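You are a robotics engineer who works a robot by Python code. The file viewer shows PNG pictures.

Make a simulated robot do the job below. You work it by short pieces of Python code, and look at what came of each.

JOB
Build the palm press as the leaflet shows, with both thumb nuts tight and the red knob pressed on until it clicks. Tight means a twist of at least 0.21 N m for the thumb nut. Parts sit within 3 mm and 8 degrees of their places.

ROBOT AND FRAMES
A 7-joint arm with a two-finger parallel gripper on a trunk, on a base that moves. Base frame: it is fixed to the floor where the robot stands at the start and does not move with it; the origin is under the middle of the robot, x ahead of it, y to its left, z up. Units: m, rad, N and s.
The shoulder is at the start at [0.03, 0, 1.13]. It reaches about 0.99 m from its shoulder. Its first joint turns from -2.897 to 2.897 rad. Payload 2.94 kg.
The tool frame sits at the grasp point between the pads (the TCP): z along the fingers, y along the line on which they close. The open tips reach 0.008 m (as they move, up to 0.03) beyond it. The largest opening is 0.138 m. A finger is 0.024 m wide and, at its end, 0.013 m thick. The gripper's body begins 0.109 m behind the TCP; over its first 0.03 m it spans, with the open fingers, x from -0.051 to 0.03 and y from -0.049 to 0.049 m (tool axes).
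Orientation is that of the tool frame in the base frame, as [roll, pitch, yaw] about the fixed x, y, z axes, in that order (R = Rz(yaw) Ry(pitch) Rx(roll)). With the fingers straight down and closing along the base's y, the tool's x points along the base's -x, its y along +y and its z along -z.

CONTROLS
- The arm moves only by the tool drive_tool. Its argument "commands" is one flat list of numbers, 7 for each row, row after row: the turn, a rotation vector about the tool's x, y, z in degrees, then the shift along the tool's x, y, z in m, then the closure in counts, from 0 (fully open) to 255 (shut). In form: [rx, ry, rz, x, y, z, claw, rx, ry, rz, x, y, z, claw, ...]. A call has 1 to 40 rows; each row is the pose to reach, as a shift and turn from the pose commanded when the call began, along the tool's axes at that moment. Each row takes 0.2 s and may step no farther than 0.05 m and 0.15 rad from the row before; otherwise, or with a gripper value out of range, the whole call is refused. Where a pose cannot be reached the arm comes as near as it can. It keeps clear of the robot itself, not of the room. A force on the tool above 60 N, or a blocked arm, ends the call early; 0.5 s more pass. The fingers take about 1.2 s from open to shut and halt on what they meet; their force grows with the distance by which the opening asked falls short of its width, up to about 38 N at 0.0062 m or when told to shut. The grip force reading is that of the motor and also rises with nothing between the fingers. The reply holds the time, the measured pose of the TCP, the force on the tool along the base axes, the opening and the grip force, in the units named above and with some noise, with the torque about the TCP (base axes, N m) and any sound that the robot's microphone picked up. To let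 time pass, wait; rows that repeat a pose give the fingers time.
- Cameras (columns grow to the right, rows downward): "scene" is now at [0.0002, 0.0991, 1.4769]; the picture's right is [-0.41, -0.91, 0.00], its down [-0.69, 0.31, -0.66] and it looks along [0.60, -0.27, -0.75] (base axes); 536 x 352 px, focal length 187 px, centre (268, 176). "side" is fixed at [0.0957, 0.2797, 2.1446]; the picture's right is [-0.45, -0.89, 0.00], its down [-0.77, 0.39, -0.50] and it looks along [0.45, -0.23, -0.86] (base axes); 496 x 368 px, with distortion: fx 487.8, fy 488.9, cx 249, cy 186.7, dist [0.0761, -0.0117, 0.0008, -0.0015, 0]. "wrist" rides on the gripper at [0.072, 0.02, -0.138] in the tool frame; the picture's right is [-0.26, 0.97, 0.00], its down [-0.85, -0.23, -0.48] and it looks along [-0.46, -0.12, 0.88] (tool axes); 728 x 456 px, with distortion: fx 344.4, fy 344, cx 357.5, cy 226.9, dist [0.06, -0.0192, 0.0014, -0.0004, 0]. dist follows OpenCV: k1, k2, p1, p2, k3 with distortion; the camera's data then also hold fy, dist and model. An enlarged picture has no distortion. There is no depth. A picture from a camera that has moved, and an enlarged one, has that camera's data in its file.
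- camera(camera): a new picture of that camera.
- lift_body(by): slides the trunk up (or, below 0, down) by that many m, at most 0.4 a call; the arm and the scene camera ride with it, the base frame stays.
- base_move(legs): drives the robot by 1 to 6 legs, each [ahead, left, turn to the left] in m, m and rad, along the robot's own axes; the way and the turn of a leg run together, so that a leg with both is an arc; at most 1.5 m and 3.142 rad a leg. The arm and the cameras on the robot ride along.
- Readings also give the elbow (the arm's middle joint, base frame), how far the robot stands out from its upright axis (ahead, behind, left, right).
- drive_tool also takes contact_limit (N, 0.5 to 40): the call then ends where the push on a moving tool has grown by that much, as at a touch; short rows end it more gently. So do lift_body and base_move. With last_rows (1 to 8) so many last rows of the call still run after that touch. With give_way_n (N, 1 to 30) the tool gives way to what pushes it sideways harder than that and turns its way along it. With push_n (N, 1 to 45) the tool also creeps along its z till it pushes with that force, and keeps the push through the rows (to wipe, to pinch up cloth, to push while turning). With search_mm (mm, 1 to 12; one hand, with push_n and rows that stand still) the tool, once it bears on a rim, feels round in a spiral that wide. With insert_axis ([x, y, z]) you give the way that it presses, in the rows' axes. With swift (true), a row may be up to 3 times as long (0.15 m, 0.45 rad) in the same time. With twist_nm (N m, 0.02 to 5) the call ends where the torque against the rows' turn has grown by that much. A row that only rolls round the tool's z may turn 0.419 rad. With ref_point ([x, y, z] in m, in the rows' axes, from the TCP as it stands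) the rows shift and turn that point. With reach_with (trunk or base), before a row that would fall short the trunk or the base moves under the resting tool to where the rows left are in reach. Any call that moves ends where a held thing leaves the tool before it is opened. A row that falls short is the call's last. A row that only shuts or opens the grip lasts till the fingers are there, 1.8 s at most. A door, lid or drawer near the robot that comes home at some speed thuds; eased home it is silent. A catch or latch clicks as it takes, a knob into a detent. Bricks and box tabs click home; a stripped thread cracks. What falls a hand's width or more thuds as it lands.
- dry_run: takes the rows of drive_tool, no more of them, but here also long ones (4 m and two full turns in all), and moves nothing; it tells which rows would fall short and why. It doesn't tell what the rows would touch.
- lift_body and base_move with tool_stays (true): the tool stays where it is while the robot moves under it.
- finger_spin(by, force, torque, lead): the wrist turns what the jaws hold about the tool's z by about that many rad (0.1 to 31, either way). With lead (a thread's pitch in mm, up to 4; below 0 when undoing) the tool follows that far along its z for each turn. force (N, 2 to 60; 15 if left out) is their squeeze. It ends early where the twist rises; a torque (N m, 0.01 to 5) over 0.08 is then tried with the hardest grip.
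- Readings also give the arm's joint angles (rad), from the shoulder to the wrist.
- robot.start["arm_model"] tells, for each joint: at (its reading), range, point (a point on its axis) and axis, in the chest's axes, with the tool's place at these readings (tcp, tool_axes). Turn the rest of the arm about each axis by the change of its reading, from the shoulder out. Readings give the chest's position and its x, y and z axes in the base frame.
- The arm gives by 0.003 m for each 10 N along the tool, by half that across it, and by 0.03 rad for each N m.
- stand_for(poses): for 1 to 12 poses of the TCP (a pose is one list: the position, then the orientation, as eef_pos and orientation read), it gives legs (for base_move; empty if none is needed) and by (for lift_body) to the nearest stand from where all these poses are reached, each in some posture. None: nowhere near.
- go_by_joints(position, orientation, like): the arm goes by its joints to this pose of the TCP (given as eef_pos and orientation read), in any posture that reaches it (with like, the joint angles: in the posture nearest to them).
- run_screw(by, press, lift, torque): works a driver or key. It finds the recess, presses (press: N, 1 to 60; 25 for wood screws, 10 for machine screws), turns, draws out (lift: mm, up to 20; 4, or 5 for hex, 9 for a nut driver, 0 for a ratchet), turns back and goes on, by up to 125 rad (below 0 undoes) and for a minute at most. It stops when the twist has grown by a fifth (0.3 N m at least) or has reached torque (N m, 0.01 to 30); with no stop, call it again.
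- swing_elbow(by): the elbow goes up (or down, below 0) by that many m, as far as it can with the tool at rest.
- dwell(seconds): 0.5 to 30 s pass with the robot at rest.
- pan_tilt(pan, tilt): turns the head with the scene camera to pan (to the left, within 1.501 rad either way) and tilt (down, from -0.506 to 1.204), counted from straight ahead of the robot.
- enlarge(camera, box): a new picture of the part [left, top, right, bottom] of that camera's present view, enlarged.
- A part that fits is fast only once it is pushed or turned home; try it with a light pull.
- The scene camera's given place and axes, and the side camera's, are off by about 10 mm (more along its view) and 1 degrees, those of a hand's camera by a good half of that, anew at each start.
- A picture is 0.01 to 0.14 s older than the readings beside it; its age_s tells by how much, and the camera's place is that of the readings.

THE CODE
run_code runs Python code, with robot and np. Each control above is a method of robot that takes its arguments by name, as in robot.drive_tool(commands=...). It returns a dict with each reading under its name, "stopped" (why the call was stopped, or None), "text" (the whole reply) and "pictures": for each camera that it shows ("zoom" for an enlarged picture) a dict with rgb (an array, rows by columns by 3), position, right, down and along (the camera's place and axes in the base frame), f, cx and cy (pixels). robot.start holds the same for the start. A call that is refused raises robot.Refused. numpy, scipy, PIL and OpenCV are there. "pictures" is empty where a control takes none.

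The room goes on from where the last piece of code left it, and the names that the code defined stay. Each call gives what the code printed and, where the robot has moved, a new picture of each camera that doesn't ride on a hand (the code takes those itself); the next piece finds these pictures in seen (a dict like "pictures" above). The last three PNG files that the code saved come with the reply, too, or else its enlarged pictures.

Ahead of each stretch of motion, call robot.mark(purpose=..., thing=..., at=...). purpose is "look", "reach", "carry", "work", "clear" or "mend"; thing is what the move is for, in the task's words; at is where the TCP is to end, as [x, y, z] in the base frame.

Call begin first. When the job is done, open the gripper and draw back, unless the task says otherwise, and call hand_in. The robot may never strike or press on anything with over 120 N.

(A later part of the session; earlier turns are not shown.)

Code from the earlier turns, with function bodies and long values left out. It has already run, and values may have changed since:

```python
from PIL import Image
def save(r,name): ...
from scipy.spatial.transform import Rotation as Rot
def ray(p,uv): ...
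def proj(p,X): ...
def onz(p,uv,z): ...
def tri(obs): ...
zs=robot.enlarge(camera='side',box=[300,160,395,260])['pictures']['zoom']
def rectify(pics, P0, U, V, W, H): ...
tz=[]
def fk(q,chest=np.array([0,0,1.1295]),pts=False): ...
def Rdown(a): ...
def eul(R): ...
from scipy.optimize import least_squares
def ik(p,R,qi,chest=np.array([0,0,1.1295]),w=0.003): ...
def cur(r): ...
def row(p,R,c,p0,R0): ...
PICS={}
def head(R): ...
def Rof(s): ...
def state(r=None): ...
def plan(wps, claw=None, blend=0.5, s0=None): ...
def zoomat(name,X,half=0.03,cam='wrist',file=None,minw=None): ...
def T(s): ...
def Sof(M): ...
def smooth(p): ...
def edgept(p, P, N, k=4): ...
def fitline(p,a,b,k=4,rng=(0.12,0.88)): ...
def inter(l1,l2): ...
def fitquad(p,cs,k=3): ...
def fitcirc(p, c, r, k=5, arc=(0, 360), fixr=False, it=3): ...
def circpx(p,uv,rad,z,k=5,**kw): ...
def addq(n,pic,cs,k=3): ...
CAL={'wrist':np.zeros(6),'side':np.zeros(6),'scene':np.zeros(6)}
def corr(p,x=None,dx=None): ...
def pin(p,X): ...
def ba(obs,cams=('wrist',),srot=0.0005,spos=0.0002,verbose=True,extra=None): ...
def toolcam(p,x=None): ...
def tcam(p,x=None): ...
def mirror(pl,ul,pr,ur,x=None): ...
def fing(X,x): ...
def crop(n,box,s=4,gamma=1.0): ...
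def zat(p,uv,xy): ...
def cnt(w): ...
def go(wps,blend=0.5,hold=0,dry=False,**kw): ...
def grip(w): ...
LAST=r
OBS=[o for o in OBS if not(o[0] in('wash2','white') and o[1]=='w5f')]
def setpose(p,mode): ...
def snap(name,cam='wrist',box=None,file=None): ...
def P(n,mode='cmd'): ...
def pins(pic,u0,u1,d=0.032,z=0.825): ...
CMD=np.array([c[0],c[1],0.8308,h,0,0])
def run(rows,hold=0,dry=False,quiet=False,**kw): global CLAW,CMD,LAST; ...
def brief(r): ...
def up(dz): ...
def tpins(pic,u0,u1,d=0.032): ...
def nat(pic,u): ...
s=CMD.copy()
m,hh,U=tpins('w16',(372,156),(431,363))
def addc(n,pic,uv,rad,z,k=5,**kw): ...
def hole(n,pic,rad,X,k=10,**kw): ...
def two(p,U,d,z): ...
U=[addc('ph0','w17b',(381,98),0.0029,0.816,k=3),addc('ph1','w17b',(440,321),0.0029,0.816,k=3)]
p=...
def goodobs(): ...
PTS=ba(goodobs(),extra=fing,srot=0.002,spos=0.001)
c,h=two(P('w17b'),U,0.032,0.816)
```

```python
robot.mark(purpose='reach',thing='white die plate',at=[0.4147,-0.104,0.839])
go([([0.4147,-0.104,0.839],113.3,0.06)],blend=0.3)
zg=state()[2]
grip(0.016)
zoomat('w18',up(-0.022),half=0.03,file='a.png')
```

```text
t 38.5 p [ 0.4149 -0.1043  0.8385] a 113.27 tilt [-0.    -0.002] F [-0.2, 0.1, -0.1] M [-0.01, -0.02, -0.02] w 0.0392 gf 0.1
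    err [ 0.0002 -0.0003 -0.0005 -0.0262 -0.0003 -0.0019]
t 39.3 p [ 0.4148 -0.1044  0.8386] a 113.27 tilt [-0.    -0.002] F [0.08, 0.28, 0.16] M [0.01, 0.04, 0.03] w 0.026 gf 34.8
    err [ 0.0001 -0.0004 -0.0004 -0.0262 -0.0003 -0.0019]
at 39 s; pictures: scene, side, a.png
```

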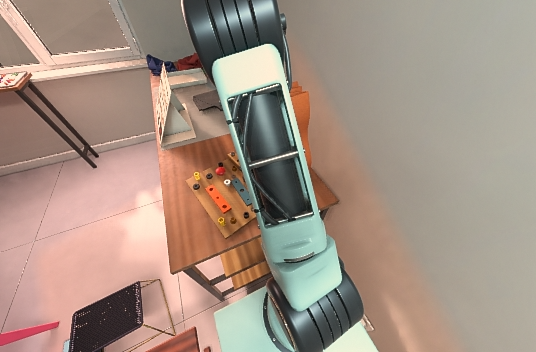

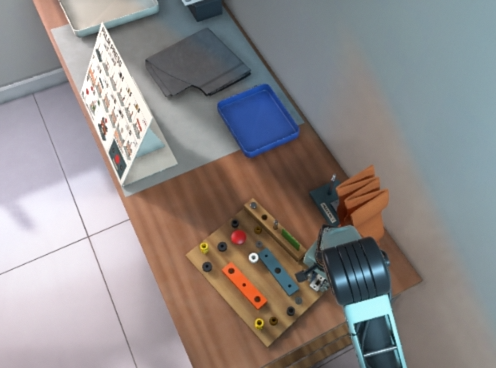

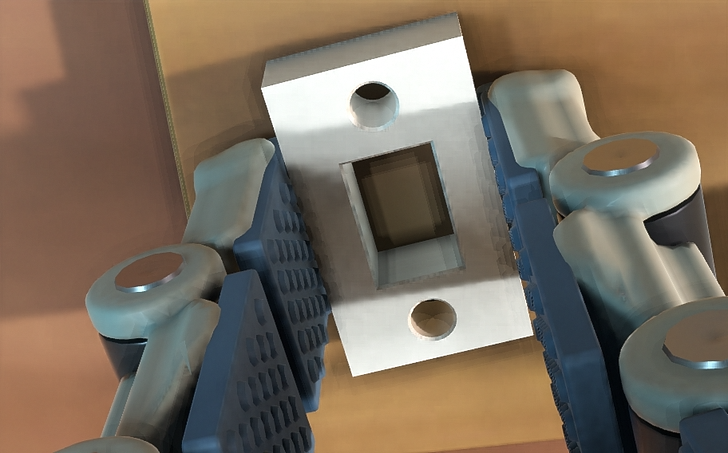

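```python
def rectpose(pic,cs,L,W,z0,k=2):
    t=tcam(PICS[pic]);q=fitquad(PICS[pic],cs,k)
    Q=np.array([onz(t,u,z0) for u in q]);e=[np.linalg.norm(Q[i]-Q[i-1]) for i in range(4)]
    return Q,e
t=tcam(PICS['w18']);Q=np.array([onz(t,u,0.022) for u in [(261.5,88),(462,36),(535,336),(353,377)]]);print(Q,Q.mean(0),[np.linalg.norm(Q[i]-Q[i-1]) for i in range(4)])
OBS=[o for o in OBS if o[0]!='postF']
def addpt(n,pic,u): OBS.append((n,pic,np.array(u,float)))
for pic,u in (('w13b',(227,37)),('w14',(138/1.2,108/1.2)),('w15',(192/1.2,115/1.2)),('w16',(194/1.2,60/1.2)),('w4h',(597,390)),('w3b',(595,311)),('w1b',(561,256))):
    addc('postF',pic,u,0.003,0.9295,k=3)
addpt('lab1','w13b',(125.3,94.5));addpt('lab2','w13b',(191.3,76.5));addpt('lab1','w15',(17/1.2,129/1.2));addpt('lab1','w16',(31/1.2,84/1.2))
addc('pinF','w16',(372,156),0.0011,0.836,k=2.5);addc('pinN','w16',(431,363),0.0011,0.836,k=2.5)
for p in PICS.values():setpose(p,'pic')
PTS=ba(goodobs(),extra=fing,srot=0.002,spos=0.001)
for n in ('postF','lab0','lab1','lab2','lab3'):print(n,PTS[n])
for pic in ('w13b','w15','w16'):
    for o in OBS:
        if o[1]==pic and o[0] in('postF','lab1','pinF','pinN'):print(pic,o[0],onz(P(pic),o[2],{'postF':PTS['postF'][2],'lab1':PTS['lab1'][2],'pinF':PTS['lab1'][2]+0.017,'pinN':PTS['lab1'][2]+0.017}[o[0]]))
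print('near post',onz(P('w1b','pic'),(259,331),PTS['postF'][2]),onz(P('w1b','pic'),(561,256),PTS['postF'][2]))
```

```text
[[ 0.0213 -0.0129  0.022 ]
 [ 0.0212  0.0133  0.022 ]
 [-0.0233  0.0133  0.022 ]
 [-0.0231 -0.0131  0.022 ]] [-0.001   0.0002  0.022 ] [np.float64(0.04439533846911565), np.float64(0.026179070691662133), np.float64(0.04451405775616306), np.float64(0.026379498921055088)]
postF w13b [228.4  36.6] r 0.0031 q 0.82
postF w14 [114.2  89. ] r 0.0032 q 0.78
postF w15 [160.5  97.1] r 0.0031 q 0.99
postF w16 [160.2  54.4] r 0.0029 q 0.40
postF w4h [599.2 392.7] r 0.0030 q 0.79
postF w3b [594.  310.7] r 0.0040 q 0.71
postF w1b [560.8 255.9] r 0.0039 q 0.71
pinF w16 [372.3 155.8] r 0.0011 q 0.92
pinN w16 [431.4 365.3] r 0.0013 q 0.68
wrist [ 0.0086  0.001  -0.0015 -0.0051  0.0036 -0.0015] sd [0.0019 0.0016 0.0012 0.0004 0.0009 0.0017]
rms px 0.2597552850967218 worst [('oc', 'w5e', array([-0.6, -1.1])), ('pin0', 'w1c', array([-0.4,  0.8])), ('oc', 'w4d', array([-0.5,  0.7])), ('lab2', 'w4b', array([0.7, 0.4])), ('lab1', 'w4b', array([-0.3, -0.7]))]
[[ 0.0002  0.0002 -0.0001  0.0001  0.0001 -0.0008]
 [-0.0003  0.0006 -0.0007 -0.0001 -0.0002 -0.0001]
 [-0.001   0.0014  0.0007 -0.0004 -0.0006  0.0005]
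 [ 0.0001 -0.0002 -0.0002  0.0007  0.      0.0002]
 [ 0.0007 -0.0002  0.0073  0.0004  0.0006  0.0002]
 [ 0.0016 -0.0007 -0.0023  0.0004  0.0001 -0.0012]
 [-0.0008 -0.0012 -0.0006  0.0005  0.0003  0.001 ]
 [-0.0002 -0.0001  0.      0.0001 -0.0002 -0.0001]
 [-0.      0.0005  0.0002  0.0003 -0.0004 -0.0002]
 [-0.0001  0.0001  0.     -0.0004 -0.0004 -0.    ]
 [-0.0005  0.0006  0.0002 -0.0023  0.0007  0.0003]]
postF [ 0.642  -0.2855  0.9311]
lab0 [ 0.5524 -0.2408  0.818 ]
lab1 [ 0.6224 -0.2407  0.819 ]
lab2 [ 0.6223 -0.2546  0.819 ]
lab3 [ 0.5524 -0.2549  0.8182]
w13b postF [ 0.645  -0.2836  0.9311]
w13b lab1 [ 0.625  -0.2385  0.819 ]
w15 postF [ 0.6441 -0.284   0.9311]
w15 lab1 [ 0.6241 -0.2392  0.819 ]
w16 lab1 [ 0.6241 -0.239   0.819 ]
w16 pinF [ 0.6053 -0.284   0.836 ]
near post [ 0.5334 -0.2841  0.9311] [ 0.6427 -0.2842  0.9311]
at 39 s; pictures: none, as the robot has not moved
```

```python
robot.mark(purpose='carry',thing='white die plate',at=[0.5898,-0.284,0.861])
go([(up(0.03),113.3,0.1),([0.46,-0.155,0.89],80,0.2),([0.582,-0.205,0.885],3,0.2),([0.5898,-0.284,0.876],0,0.1)],blend=0.5)
zoomat('w19',up(-0.035)+[0.008,0,0],half=0.036)
Image.fromarray(crop('w19',[0,0,728,453],1.5,0.6)).save('a.png')
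```

```text
t 44.2 p [ 0.59   -0.2855  0.8732] a 0.34 tilt [ 0.002 -0.002] F [0.2, 0.3, -0.1] M [0.03, 0.0, 0.0] w 0.026 gf 34.6
    err [ 0.0002 -0.0015 -0.0028  0.3439  0.0016 -0.002 ]
at 44 s; pictures: scene, side, a.png
```

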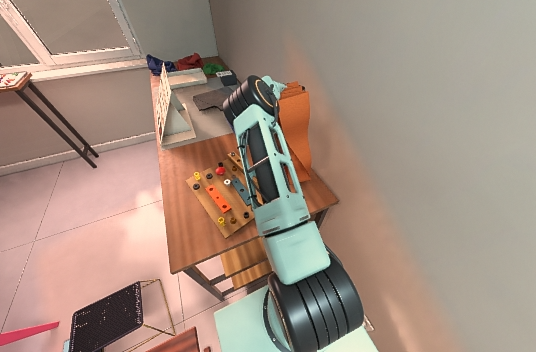

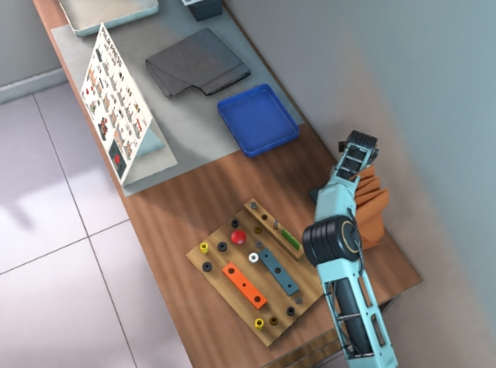

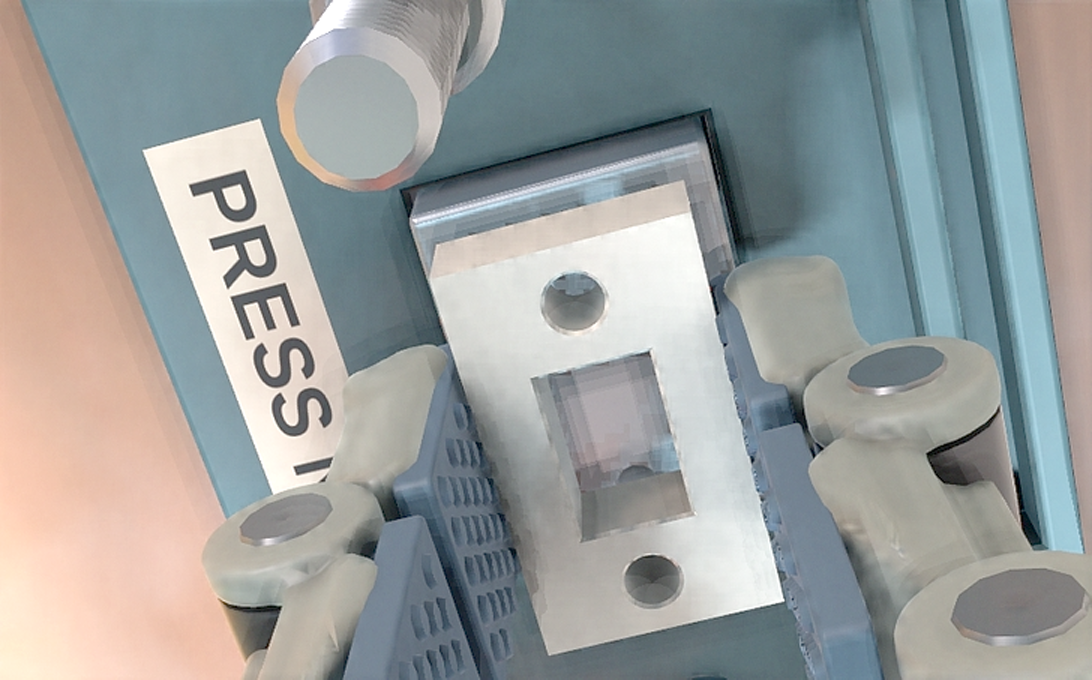

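```python
HP=0.112
MOD=dict(lab0=(-0.035,0.045,0),lab1=(0.035,0.045,0),lab2=(0.035,0.031,0),lab3=(-0.035,0.031,0),pok1=(0.0233,0.0184,0),pok2=(0.0233,-0.0184,0),pok0=(-0.0233,0.0184,0),pok3=(-0.0233,-0.0184,0),postF=(0.055,0,HP),postN=(-0.055,0,HP))
def locate(obs,psi0=0.0,zprior=None):
    def f(x):
        R=Rot.from_rotvec([0,0,x[3]]).as_matrix();res=[]
        for pic,u,m in obs:
            X=x[:3]+R@np.array(MOD[m] if isinstance(m,str) else m,float);res+=list(pin(P(pic),X)[0]-u)
        res.append((x[3]-psi0)/0.004)
        if zprior is not None:res.append((x[2]-zprior)/0.001)
        return np.array(res)
    s=least_squares(f,[0.5895,-0.284,0.819,0],x_scale=1e-3);print('press at',s.x[:3],'psi %.2f'%np.degrees(s.x[3]),'res',s.fun.round(1));return s.x
sc_=lambda u,k:(np.array(u,float)+0.5)/k-0.5
pf=circpx(P('w19'),sc_((356,117),1.5),0.0031,0.933,k=3);print(pf)
O=locate([('w19',sc_((143,150),1.5),'lab1'),('w19',sc_((259,119),1.5),'lab2'),('w19',sc_((399,190),1.5),'pok1'),('w19',sc_((711,108),1.5),'pok2'),('w19',pf[0],'postF')])
p=P('w19');zt_=CMD[2]-0.0204
Q=np.array([onz(p,sc_(u,1.5),zt_) for u in [(428,281),(691,213),(783,601),(549,655)]]);print(Q,Q.mean(0),[np.linalg.norm(Q[i]-Q[i-1]) for i in range(4)])
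print('block far corners',[onz(p,sc_(u,1.5),O[2]+0.0095) for u in [(409,222),(707,146)]])
```

```text
(array([237.1568,  78.1846]), np.float64(0.002997258486784354), np.float64(0.9722222222222222))
press at [ 0.5886 -0.2832  0.8209] psi 0.11 res [-0.4  0.8  0.   0.5 -1.2  0.4 -0.3  0.1  0.8 -0.7  0.5]
[[ 0.6112 -0.2709  0.8556]
 [ 0.6114 -0.297   0.8556]
 [ 0.5678 -0.2971  0.8556]
 [ 0.5676 -0.2713  0.8556]] [ 0.5895 -0.2841  0.8556] [np.float64(0.04366151253828012), np.float64(0.026115084352663406), np.float64(0.04360839683898304), np.float64(0.025792247183199748)]
block far corners [array([ 0.6106, -0.2666,  0.8304]), array([ 0.6105, -0.3001,  0.8304])]
at 44 s; pictures: none, as the robot has not moved
```

```python
t=CMD[:3]+[-0.0008,0.0008,0]
go([([t[0],t[1],0.872],-0.15,0.015),([t[0],t[1],0.857],-0.15,0.015)],blend=0.1,contact_limit=4)
zoomat('w20',up(-0.03)+[0.006,0,0],half=0.033)
Image.fromarray(crop('w20',[0,0,728,453],1.2,0.6)).save('a.png')
```

```text
t 46.4 p [ 0.5876 -0.2828  0.8585] a -0.23 tilt [ 0.001 -0.002] F [0.5, -0.3, 0.7] M [0.02, 0.03, 0.01] w 0.026 gf 34.7
    ["stopped in row 7: the force on the tool changed by as much as was asked; the commanded pose now lies on the row's line, as far along as the tool got"]
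    err [-0.0014  0.0004  0.     -0.0791  0.0006 -0.002 ]
at 46 s; pictures: scene, side, a.png
```

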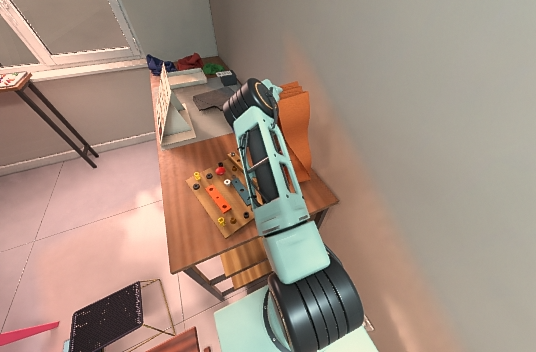

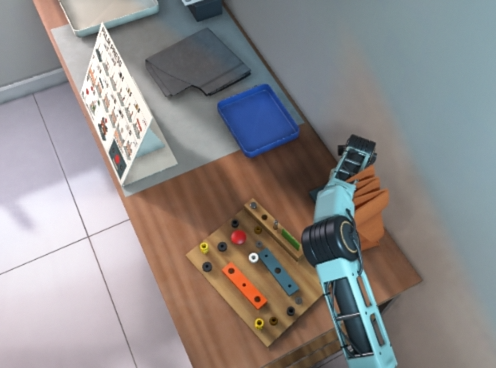

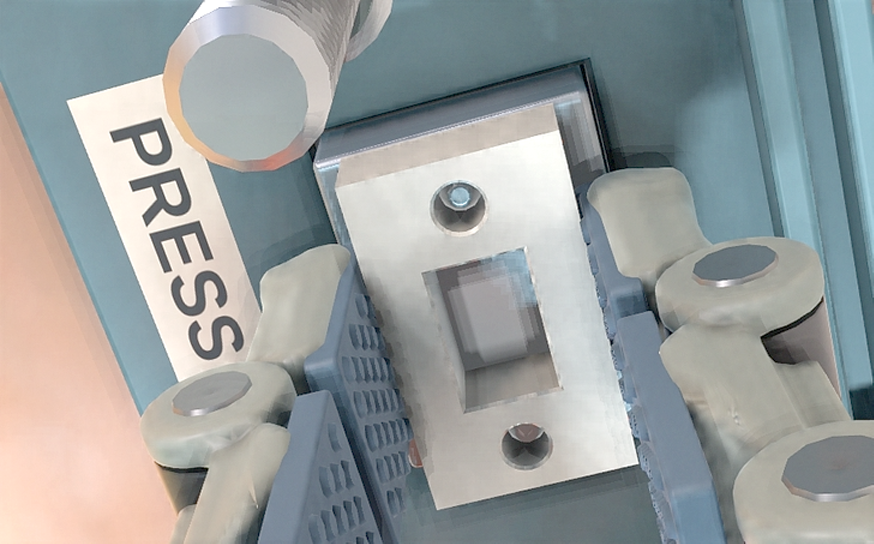

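```python
for i,t_ in enumerate(tz): t_['cam']='side';PICS['tz%d'%i]=t_
zs['cam']='side';PICS['zs']=zs
so=[('bh2','tz3',(105,96),0.0095),('bh1','tz3',(177,187),0.0046),('wash1','tz3',(230,274),0.0099),('ph0','tz3',(326,192),0.0029),('ph1','tz3',(366,142),0.0029),('spac1','tz3',(183,332),0.011),('spr1','tz2',(353,197),0.0068)]
SO=[]
for n,pic,u,rad in so:
    uu,r_,q_=circpx(PICS[pic],u,rad,PTS[n][2],k=2.5);SO.append((n,pic,uu));print(n,uu.round(1),round(r_,4),q_)
SO+=[('postF','zs',np.array([201.,54.5])),('lab1','zs',np.array([148.,165])),('lab2','zs',np.array([162.,156])),('lab0','zs',np.array([192.,231])),('lab3','zs',np.array([206.,223])),('oc','tz2',np.array([401.,436-369])),('od','tz2',np.array([346.,489-369]))]
f=lambda x:np.r_[np.concatenate([pin(corr(PICS[pic],x),PTS[n])[0]-u for n,pic,u in SO]),x[:3]/0.02,x[3:]/0.015]
s=least_squares(f,np.zeros(6),loss='soft_l1');CAL['side']=s.x;print(s.x,s.fun.round(1))
ZBD=0.806
def sidept(pic,u,rad,z):
    p=corr(PICS[pic]);c,r_,q_=fitcirc(p,onz(p,u,z),rad,2.5);return c,r_,q_
PART={}
for n,pic,u,rad,z in [('spac2','tz1',(59,194),0.011,0.821),('spr2','tz0',(143,125),0.0105,0.8355),('bush1','tz2',(441,181),0.008,0.824),('bush2','tz1',(196,233),0.008,0.824),('nutA','tz0',(252,127),0.0045,0.822),('nutB','tz0',(161,247),0.0045,0.822),('knob','tz0',(351,75),0.022,0.826),('wash2','tz0',(472,117),0.0099,0.8097),('white','tz0',(439,196),0.0127,0.828),('oF','tz0',(306,275),0.009,0.818),('oN','tz2',(342,59),0.009,0.818),('oC','tz0',(383,358),0.005,0.818),('punch','tz1',(169,91),0.009,0.85),('rod','tz1',(304,186),0.003,0.879)]:
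    c,r_,q_=sidept(pic,u,rad,z);PART[n]=c;print(n,c,round(r_,4),round(q_,2))
for n in ('spac1','spr1','wash1','bh2'):PART[n]=PTS[n].copy()
```

```text
bh2 [105.3  96.5] 0.0094 1.0
bh1 [176.5 187. ] 0.0046 1.0
wash1 [229.9 273.5] 0.01 0.8333333333333334
ph0 [326.  192.4] 0.003 1.0
ph1 [365.6 142.1] 0.003 1.0
spac1 [183.8 332. ] 0.011 0.9305555555555556
spr1 [353.  197.8] 0.007 1.0
[-0.003   0.002   0.0046  0.0045 -0.0001 -0.0073] [ 0.3  0.4  0.1  0.3 -0.   0.3 -0.1  0.5 -0.2  0.1 -0.   0.3  0.2 -0.1
 -0.2 -0.5 -0.6 -2.  -0.3  0.4  0.  -0.2  0.6  0.7  0.9 -3.3 -0.8 -0.3
 -0.1  0.1  0.2  0.3 -0.  -0.5]
spac2 [0.6857 0.0215 0.821 ] 0.0111 0.81
spr2 [0.6528 0.1378 0.8355] 0.0108 0.97
bush1 [0.3761 0.0554 0.824 ] 0.0073 0.47
bush2 [ 0.6361 -0.0313  0.824 ] 0.0063 1.0
nutA [0.634  0.0888 0.822 ] 0.0044 1.0
nutB [0.5976 0.1544 0.822 ] 0.0045 1.0
knob [0.6357 0.0332 0.826 ] 0.0221 0.92
wash2 [ 0.5942 -0.0135  0.8097] 0.01 0.85
white [0.5582 0.0241 0.828 ] 0.0131 0.94
oF [0.5541 0.098  0.818 ] 0.0092 1.0
oN [0.4474 0.0693 0.818 ] 0.0092 1.0
oC [0.5007 0.0836 0.818 ] 0.0054 0.74
punch [ 0.7002 -0.0489  0.85  ] 0.0098 0.89
rod [ 0.6099 -0.0762  0.879 ] 0.0031 0.86
at 46 s; pictures: none, as the robot has not moved
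```

```python
OFF=np.array([0.002,0.001,0])
robot.mark(purpose='clear',thing='white die plate',at=list(up(0.035)))
grip(0.034)
c=PART['spac1']+OFF
robot.mark(purpose='reach',thing='black spacer',at=[c[0],c[1],0.839])
go([(up(0.035),0,0.12),([0.57,-0.205,0.915],0,0.2),([0.42,-0.05,0.915],-15,0.24),([c[0],c[1],0.87],-20,0.15)],blend=0.5)
print(LAST['joint angles'])
snap('w21',file='a.png');zoomat('w21b',c,half=0.022,file='b.png');
```

```text
t 47.0 p [ 0.5876 -0.2828  0.8585] a -0.23 tilt [ 0.001 -0.002] F [-0.07, 0.08, 0.29] M [0.0, 0.03, 0.02] w 0.0343 gf 0.1
    err [-0.0014  0.0004  0.     -0.0791  0.0006 -0.002 ]
t 50.0 p [0.3778 0.0037 0.8702] a -19.77 tilt [-0.003 -0.004] F [-0.3, 0.0, -0.1] M [0.02, 0.0, 0.0] w 0.0343 gf 0.0
    err [-0.0015  0.0002  0.0002  0.2327 -0.0032 -0.0042]
[-0.866, 0.653, -0.979, 2.318, 0.96, 0.658, 2.637]
at 50 s; pictures: scene, side, a.png, b.png
```

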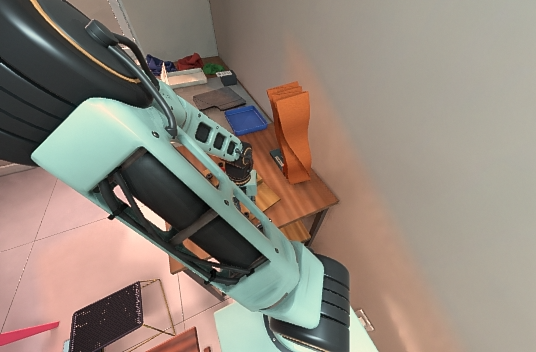

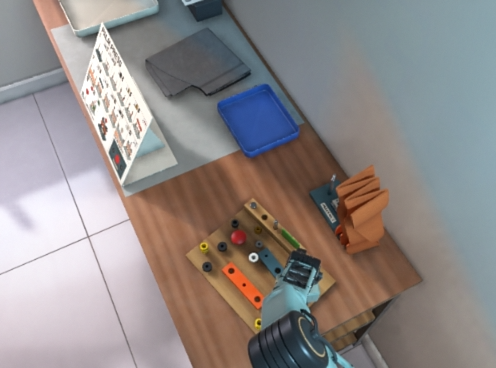

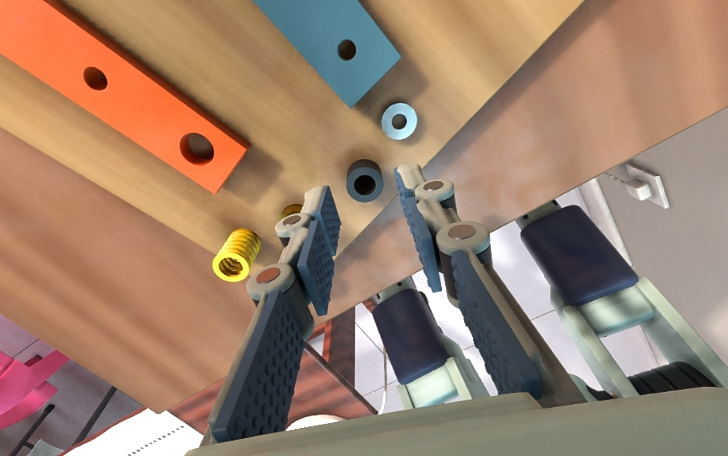

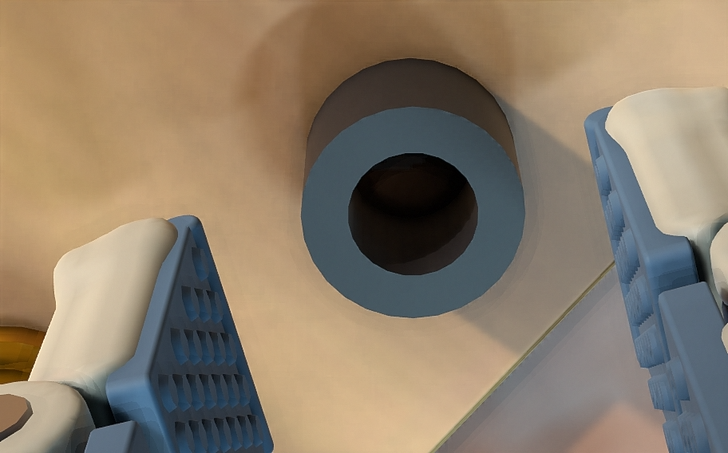

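```python
def find(p,X,rad,k=14,**kw):
    c,r,q=fitcirc(p,X,rad,k,fixr=True,it=2,**kw)
    return fitcirc(p,c,rad,3,**kw)
p=P('w21b');ZT=0.822
c,r_,q_=fitcirc(p,onz(p,(413,213),ZT),0.011,3);print(c,r_,q_,fitcirc(p,c,0.0064,3))
h_=-20
for z in (0.808,0.806,0.804):
    print(z,fitcirc(p,[c[0],c[1],z],0.011,4,arc=(-70,30),fixr=True))
zoomat('w21c',PART['spr1']-[0,0,0.012],half=0.028,file='a.png');zoomat('w21d',PART['oN'],half=0.035)
hole('spr1','w21c',0.0068,PTS['spr1']);addc('spac1','w21b',(413,213),0.011,ZT,k=3);hole('oN','w21d',0.0092,PART['oN'])
robot.mark(purpose='reach',thing='black spacer',at=[c[0],c[1],0.8385])
go([([c[0],c[1],0.8385],-20,0.06)],blend=0.3)
grip(0.012)
zoomat('w22',up(-0.02),half=0.022,file='b.png');
```

```text
[0.3792 0.0039 0.822 ] 0.010942708582778978 0.9583333333333334 (array([0.3792, 0.0039, 0.822 ]), np.float64(0.006343540000834543), np.float64(1.0))
0.808 (array([0.3796, 0.0036, 0.808 ]), 0.011, np.float64(1.0))
0.806 (array([0.3791, 0.0039, 0.806 ]), 0.011, np.float64(1.0))
0.804 (array([0.3787, 0.0043, 0.804 ]), 0.011, np.float64(1.0))
spr1 w21c [350.7 265.9] r 0.0072 q 0.89
spac1 w21b [412.6 214.6] r 0.0109 q 0.96
oN w21d [385.6 210.3] r 0.0093 q 0.97
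t 51.3 p [0.3776 0.0041 0.8384] a -19.77 tilt [-0.003 -0.003] F [0.4, -0.1, -0.1] M [-0.02, 0.02, 0.0] w 0.0343 gf 0.0
    err [-0.0016  0.0002 -0.0001  0.2328 -0.0029 -0.0032]
t 52.0 p [0.3776 0.0041 0.8384] a -20.28 tilt [-0.003 -0.001] F [-0.07, 0.42, -0.07] M [-0.02, 0.01, -0.02] w 0.0216 gf 35.7
    err [-0.0016  0.0002 -0.0001 -0.2829 -0.0031 -0.001 ]
at 52 s; pictures: scene, side, a.png, b.png
```

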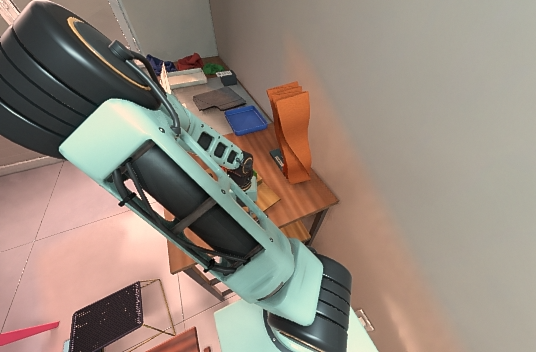

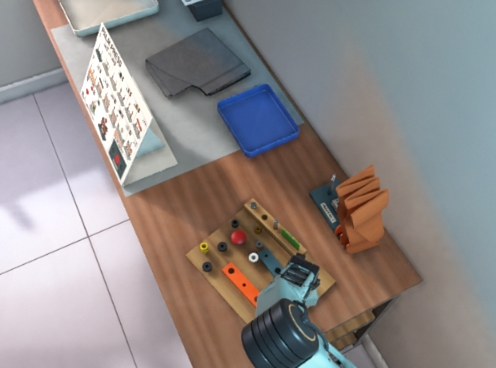

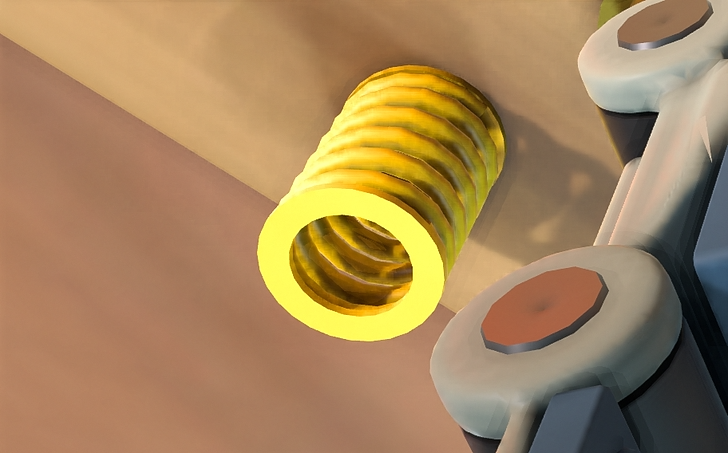

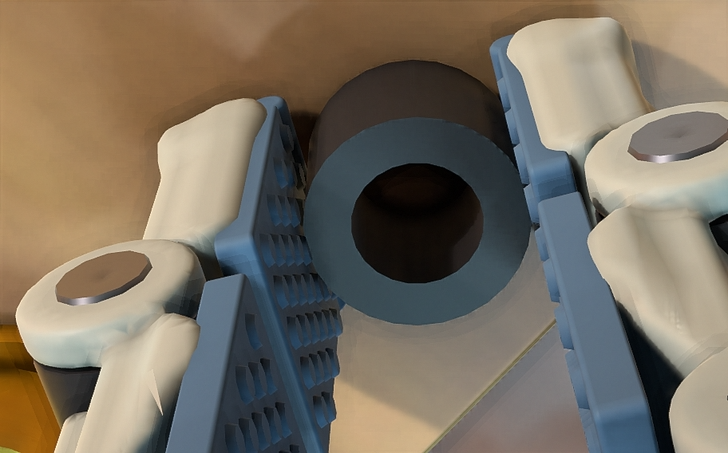

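```python
def inhand(pic,ztop,rad,H=None,radb=None,c0=(0,0),arc=(0,360),k=14):
    t=tcam(PICS[pic]);c,r,q=find(t,[c0[0],c0[1],ztop],rad,k=k,arc=arc);print('in hand top',c,'r %.4f q %.2f'%(r,q))
    if H:
        b=fitcirc(t,[c[0],c[1],ztop+H],radb or rad,5,arc=(-55,55),fixr=True);print('   bottom',b[0],round(b[2],2))
    return c
inhand('w22',0.0165,0.00635,0.016,0.011)
PN=np.array([0.534,-0.2835]);PF=np.array([0.644,-0.2835])
robot.mark(purpose='carry',thing='black spacer',at=[PN[0],PN[1],0.852])
go([(up(0.04),-20,0.12),([0.44,-0.10,0.965],-10,0.22),([0.52,-0.245,0.985],0,0.22),([PN[0],PN[1],0.974],0,0.1)],blend=0.5)
snap('w23',file='a.png');zoomat('w23b',[PN[0]+0.01,PN[1],0.92],half=0.03,file='b.png');zoomat('w23c',[0.58,-0.275,0.83],half=0.05,file='c.png');
```

```text
in hand top [-0.0002  0.0001  0.0165] r 0.0064 q 1.00
   bottom [-0.0002  0.0001  0.0325] 0.96
t 55.3 p [ 0.5332 -0.2836  0.9736] a -0.00 tilt [-0.002 -0.002] F [-0.9, 0.3, -0.5] M [0.02, 0.0, -0.01] w 0.0216 gf 35.6
    err [-0.0008 -0.0001 -0.0004 -0.0001 -0.0016 -0.002 ]
at 55 s; pictures: scene, side, a.png, b.png, c.png
```

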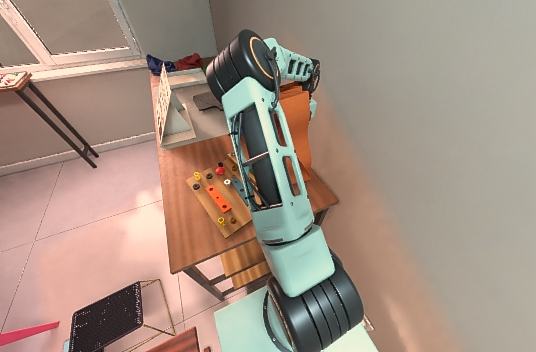

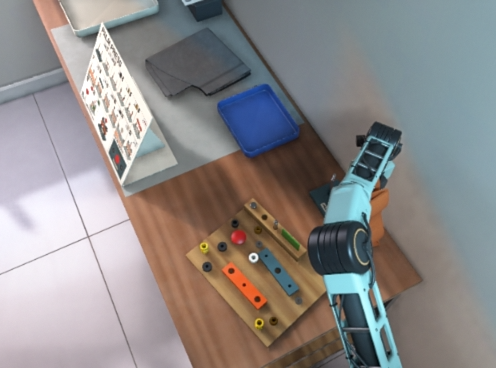

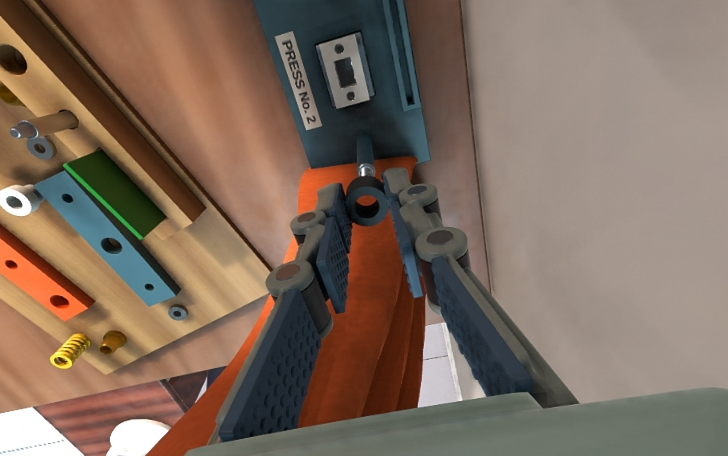

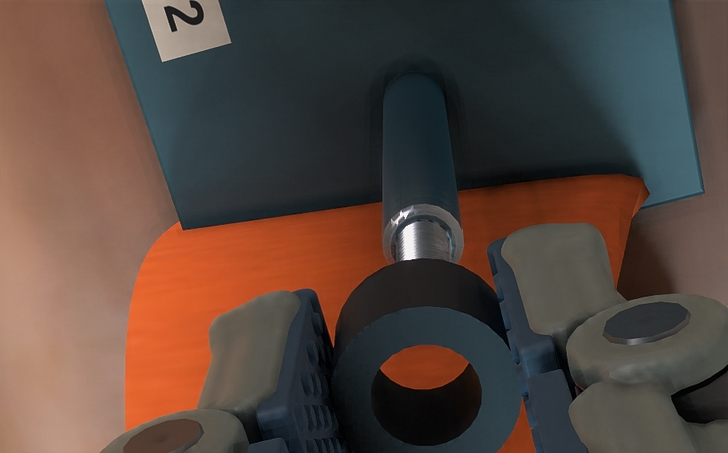

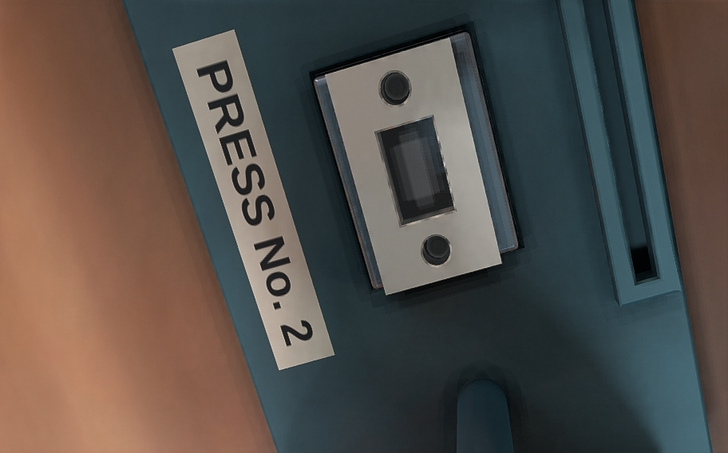

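```python
print('shoulder',tri([(P('w4h','pic'),(523,334)),(P('w3b','pic'),(560,287)),(P('w1b','pic'),(533,237))]))
OC=np.array([0.589,-0.2835,0.819])
def labelobs(name,O=None,half=0.045,file=None):
    O=OC if O is None else O
    zoomat(name,O[:3]+np.array([0,0.03,0]),half=half,file=file);p=P(name)
    cs=[proj(p,O[:3]+np.array(MOD['lab%d'%i]))[0] for i in range(4)]
    cs=fitquad(p,cs,k=9);cs=fitquad(p,cs,k=2)
    return [(name,cs[i],'lab%d'%i) for i in range(4)]
def zpri(): return 0.819+CMD[2]-state()[2]
ob=labelobs('w23d')
O=locate(ob,zprior=zpri())
p=P('w23b')
for hs in (0.084,0.086,0.088):
    print(hs,fitcirc(p,[O[0]-0.055,O[1],O[2]+hs],0.006,6,arc=(-110,110)))
print('foot',fitcirc(p,[O[0]-0.055,O[1],O[2]],0.006,6,arc=(-90,90),fixr=True))
zoomat('w23e',up(-0.02),half=0.02);inhand('w23e',0.0165,0.00635,0.016,0.011)
```

```text
shoulder (array([ 0.6415, -0.2838,  0.9067]), [np.float64(0.00037644112789156364), np.float64(0.0005520727219049388), np.float64(0.00039400027856037126)])
press at [ 0.5891 -0.2846  0.8197] psi -0.07 res [ 0.1 -0.1  0.1  0.1 -0.2  0.1  0.1 -0.2 -0.3  0.3]
0.084 (array([ 0.5336, -0.2844,  0.9037]), np.float64(0.006011381039608443), np.float64(0.8194444444444444))
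0.086 (array([ 0.5343, -0.2846,  0.9057]), np.float64(0.005954249543475973), np.float64(0.8194444444444444))
0.088 (array([ 0.535 , -0.2847,  0.9077]), np.float64(0.005898235648594384), np.float64(0.8055555555555556))
foot (array([ 0.5334, -0.2844,  0.8197]), 0.006, np.float64(0.7916666666666666))
in hand top [-0.0001  0.0001  0.0165] r 0.0064 q 0.96
   bottom [-0.0002  0.0001  0.0325] 1.0
at 55 s; pictures: 229_zoom.png, 231_zoom.png
```

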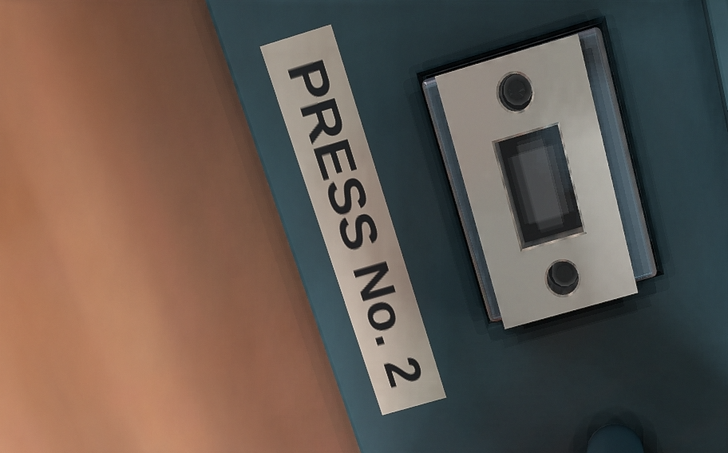

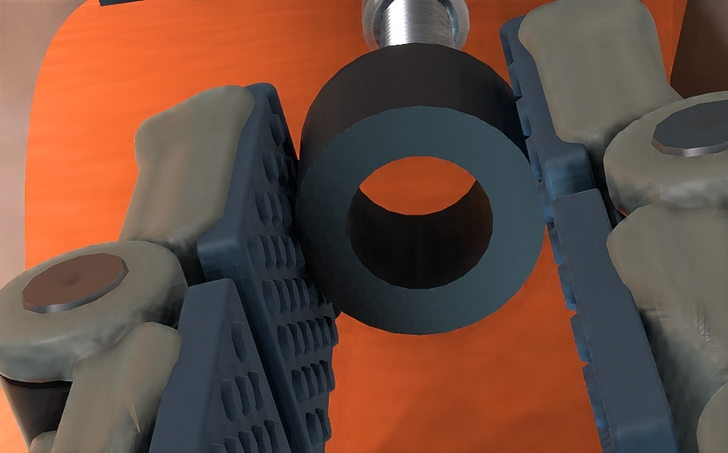

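```python
t=np.array([0.5341,-0.2846])
go([([t[0],t[1],0.968],0,0.025),([t[0],t[1],0.922],0,0.025)],blend=0.1,contact_limit=7)
```

```text
t 57.8 p [ 0.5333 -0.2845  0.9207] a -0.00 tilt [-0.002 -0.002] F [-1.3, -0.1, 0.2] M [0.01, 0.04, -0.01] w 0.0216 gf 36.0
    err [-0.0008  0.0001 -0.0013 -0.0001 -0.0016 -0.002 ]
at 58 s; pictures: scene, side
```

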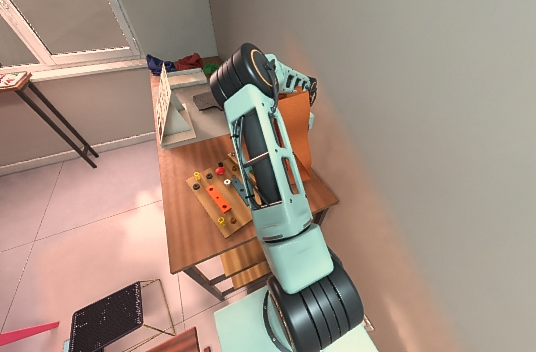

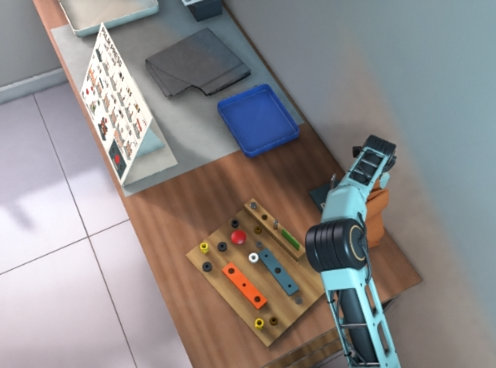

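```python
go([([t[0],t[1],0.846],0,0.025)],blend=0.1,contact_limit=6)
snap('w24',file='a.png');zoomat('w24b',up(-0.02),half=0.025,file='b.png');
```

```text
t 61.8 p [ 0.534  -0.284   0.8505] a -0.00 tilt [-0.002 -0.002] F [1.3, 2.0, 0.8] M [0.01, -0.01, 0.0] w 0.0216 gf 35.8
    ["stopped in row 16: the force on the tool changed by as much as was asked; the commanded pose now lies on the row's line, as far along as the tool got"]
    err [-0.0001  0.0006  0.     -0.0001 -0.0016 -0.002 ]
at 62 s; pictures: scene, side, a.png, b.png
```

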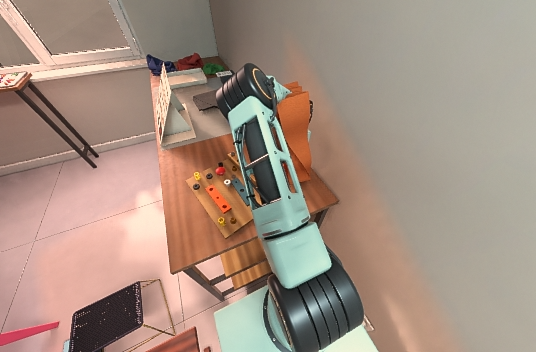

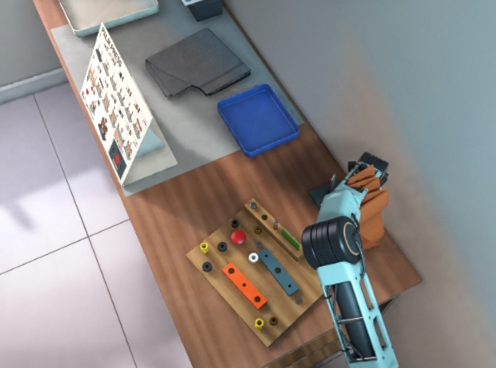

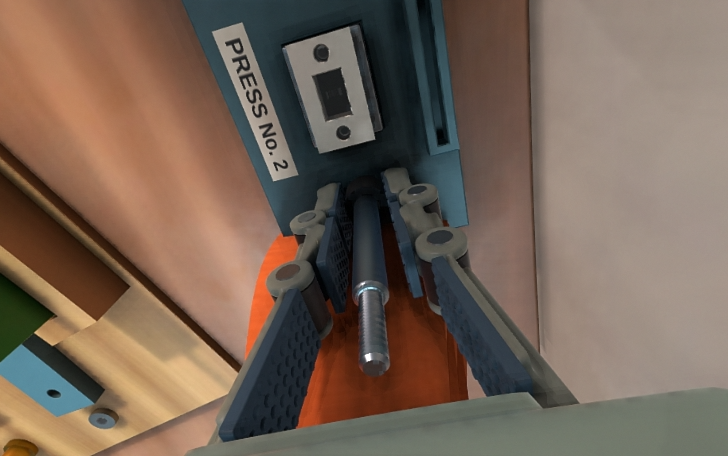

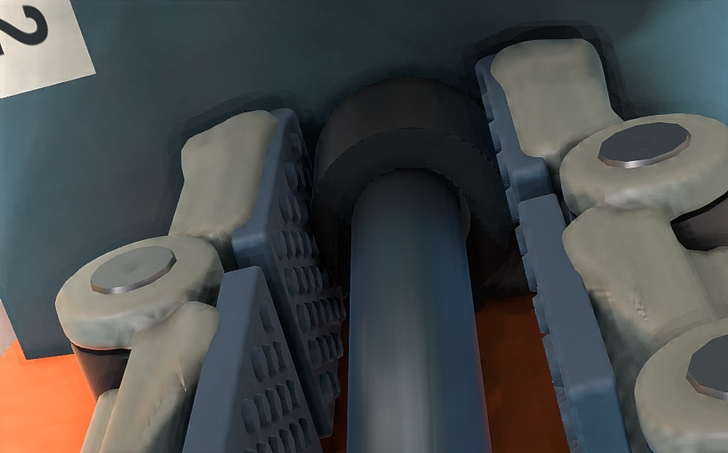

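```python
def hover(name,a,z,via,w=None,rad=None,half=0.022,dz=0.0):
    c=PART[name]+OFF
    go(via+[([c[0],c[1],z],a,0.12)],blend=0.5)
    zoomat('h',c-[0,0,dz],half=half,file='b.png');PICS['h_'+name]=PICS['h'];return c
robot.mark(purpose='clear',thing='black spacer',at=list(up(0.125)))
grip(0.034)
c=PART['spac2']+OFF
robot.mark(purpose='reach',thing='second black spacer',at=[c[0],c[1],0.8385])
c=hover('spac2',10,0.872,[(up(0.135),0,0.18),([0.60,-0.16,0.975],5,0.24),([c[0]-0.005,c[1]-0.01,0.92],10,0.24)])
snap('w25',file='a.png')
c,r_,q_=find(P('h'),[c[0],c[1],0.822+CMD[2]-state()[2]],0.00635,k=30);print(c,r_,q_)
```

```text
t 62.3 p [ 0.5317 -0.2854  0.8497] a -0.00 tilt [-0.002 -0.002] F [0.26, 0.22, -0.03] M [-0.01, -0.03, -0.03] w 0.0335 gf 0.0
    err [-0.0024 -0.0008 -0.0008 -0.0001 -0.0016 -0.002 ]
t 65.9 p [0.6867 0.0228 0.8729] a 10.03 tilt [0.003 0.004] F [-0.5, 0.3, 0.4] M [0.01, -0.02, 0.0] w 0.0335 gf 0.0
    err [-0.001   0.0003  0.0009  0.0265  0.003   0.0036]
[0.6854 0.0226 0.8211] 0.006389864832467597 1.0
at 66 s; pictures: scene, side, b.png, a.png
```

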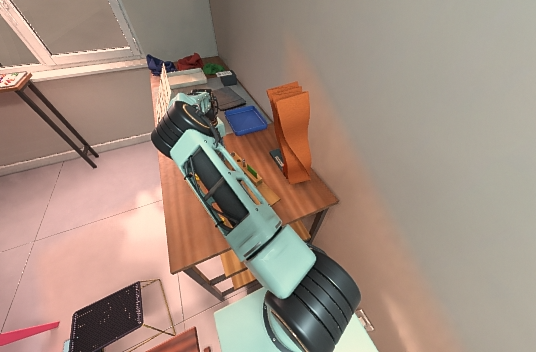

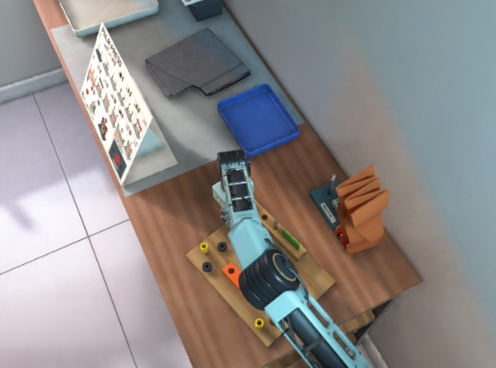

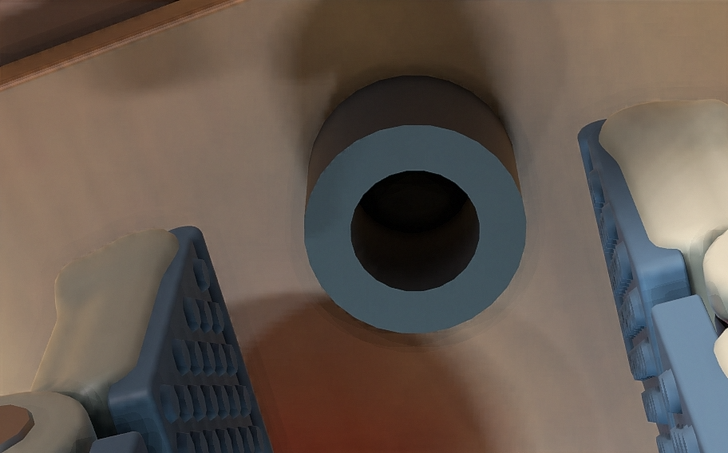

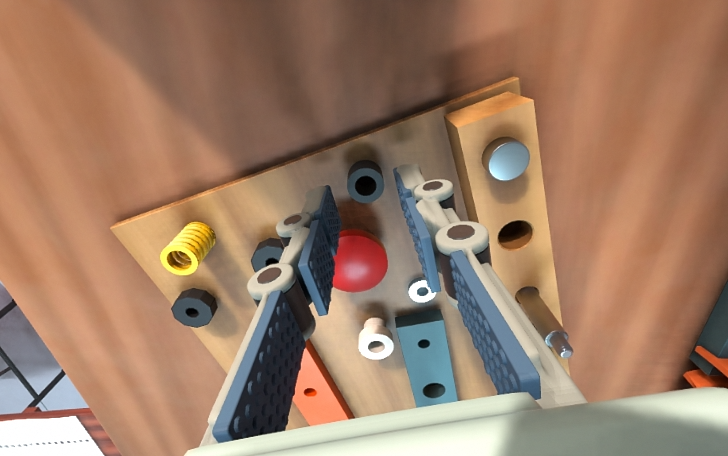

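```python
snap('w25punch',box=[445,100,570,200]);snap('w25rod',box=[490,270,630,370]);snap('w25white',box=[320,300,445,378]);snap('w25nut',box=[140,215,290,335]);snap('w25knob',box=[300,220,425,298])
Image.fromarray(np.vstack([np.hstack([PICS['w25punch']['rgb'],PICS['w25rod']['rgb']]),np.hstack([PICS['w25white']['rgb'],PICS['w25nut']['rgb']])])).save('c.png')
go([([c[0],c[1],0.838],10,0.06)],blend=0.3)
grip(0.012)
zoomat('g',up(-0.02),half=0.02);m=inhand('g',0.0163,0.00635,0.016,0.011)
robot.mark(purpose='carry',thing='second black spacer',at=[PF[0],PF[1],0.851])
go([(up(0.05),10,0.12),([0.67,-0.06,0.965],8,0.22),([0.645,-0.24,0.985],0,0.22),([PF[0],PF[1],0.974],0,0.1)],blend=0.5)
print(LAST['joint angles'])
zoomat('w26b',[PF[0]+0.01,PF[1],0.92],half=0.03,file='b.png');snap('w26',file='a.png');
```

```text
t 67.2 p [0.6839 0.0233 0.8377] a 10.03 tilt [0.003 0.004] F [0.1, 0.2, 0.0] M [0.02, 0.01, 0.03] w 0.0335 gf 0.1
    err [-0.0015  0.0007 -0.0003  0.0265  0.003   0.0036]
t 67.9 p [0.6838 0.0232 0.8377] a 10.03 tilt [0.003 0.004] F [0.05, 0.02, 0.13] M [0.02, 0.0, -0.02] w 0.0203 gf 29.7
    err [-0.0016  0.0006 -0.0003  0.0265  0.003   0.0036]
in hand top [0.0008 0.     0.0163] r 0.0064 q 1.00
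   bottom [0.0009 0.0001 0.0323] 0.93
t 70.7 p [ 0.6432 -0.2282  0.9811] a 0.74 tilt [0.005 0.007] F [1.0, -0.2, 0.5] M [0.04, 0.01, 0.0] w 0.012 gf 0.0
    ['stopped in row 12: the held thing left the tool; the commanded pose is now the measured one']
    err [0. 0. 0. 0. 0. 0.]
[0.019, 1.072, -0.852, 0.904, 0.731, 1.419, 2.468]
at 71 s; pictures: scene, side, c.png, b.png, a.png
```

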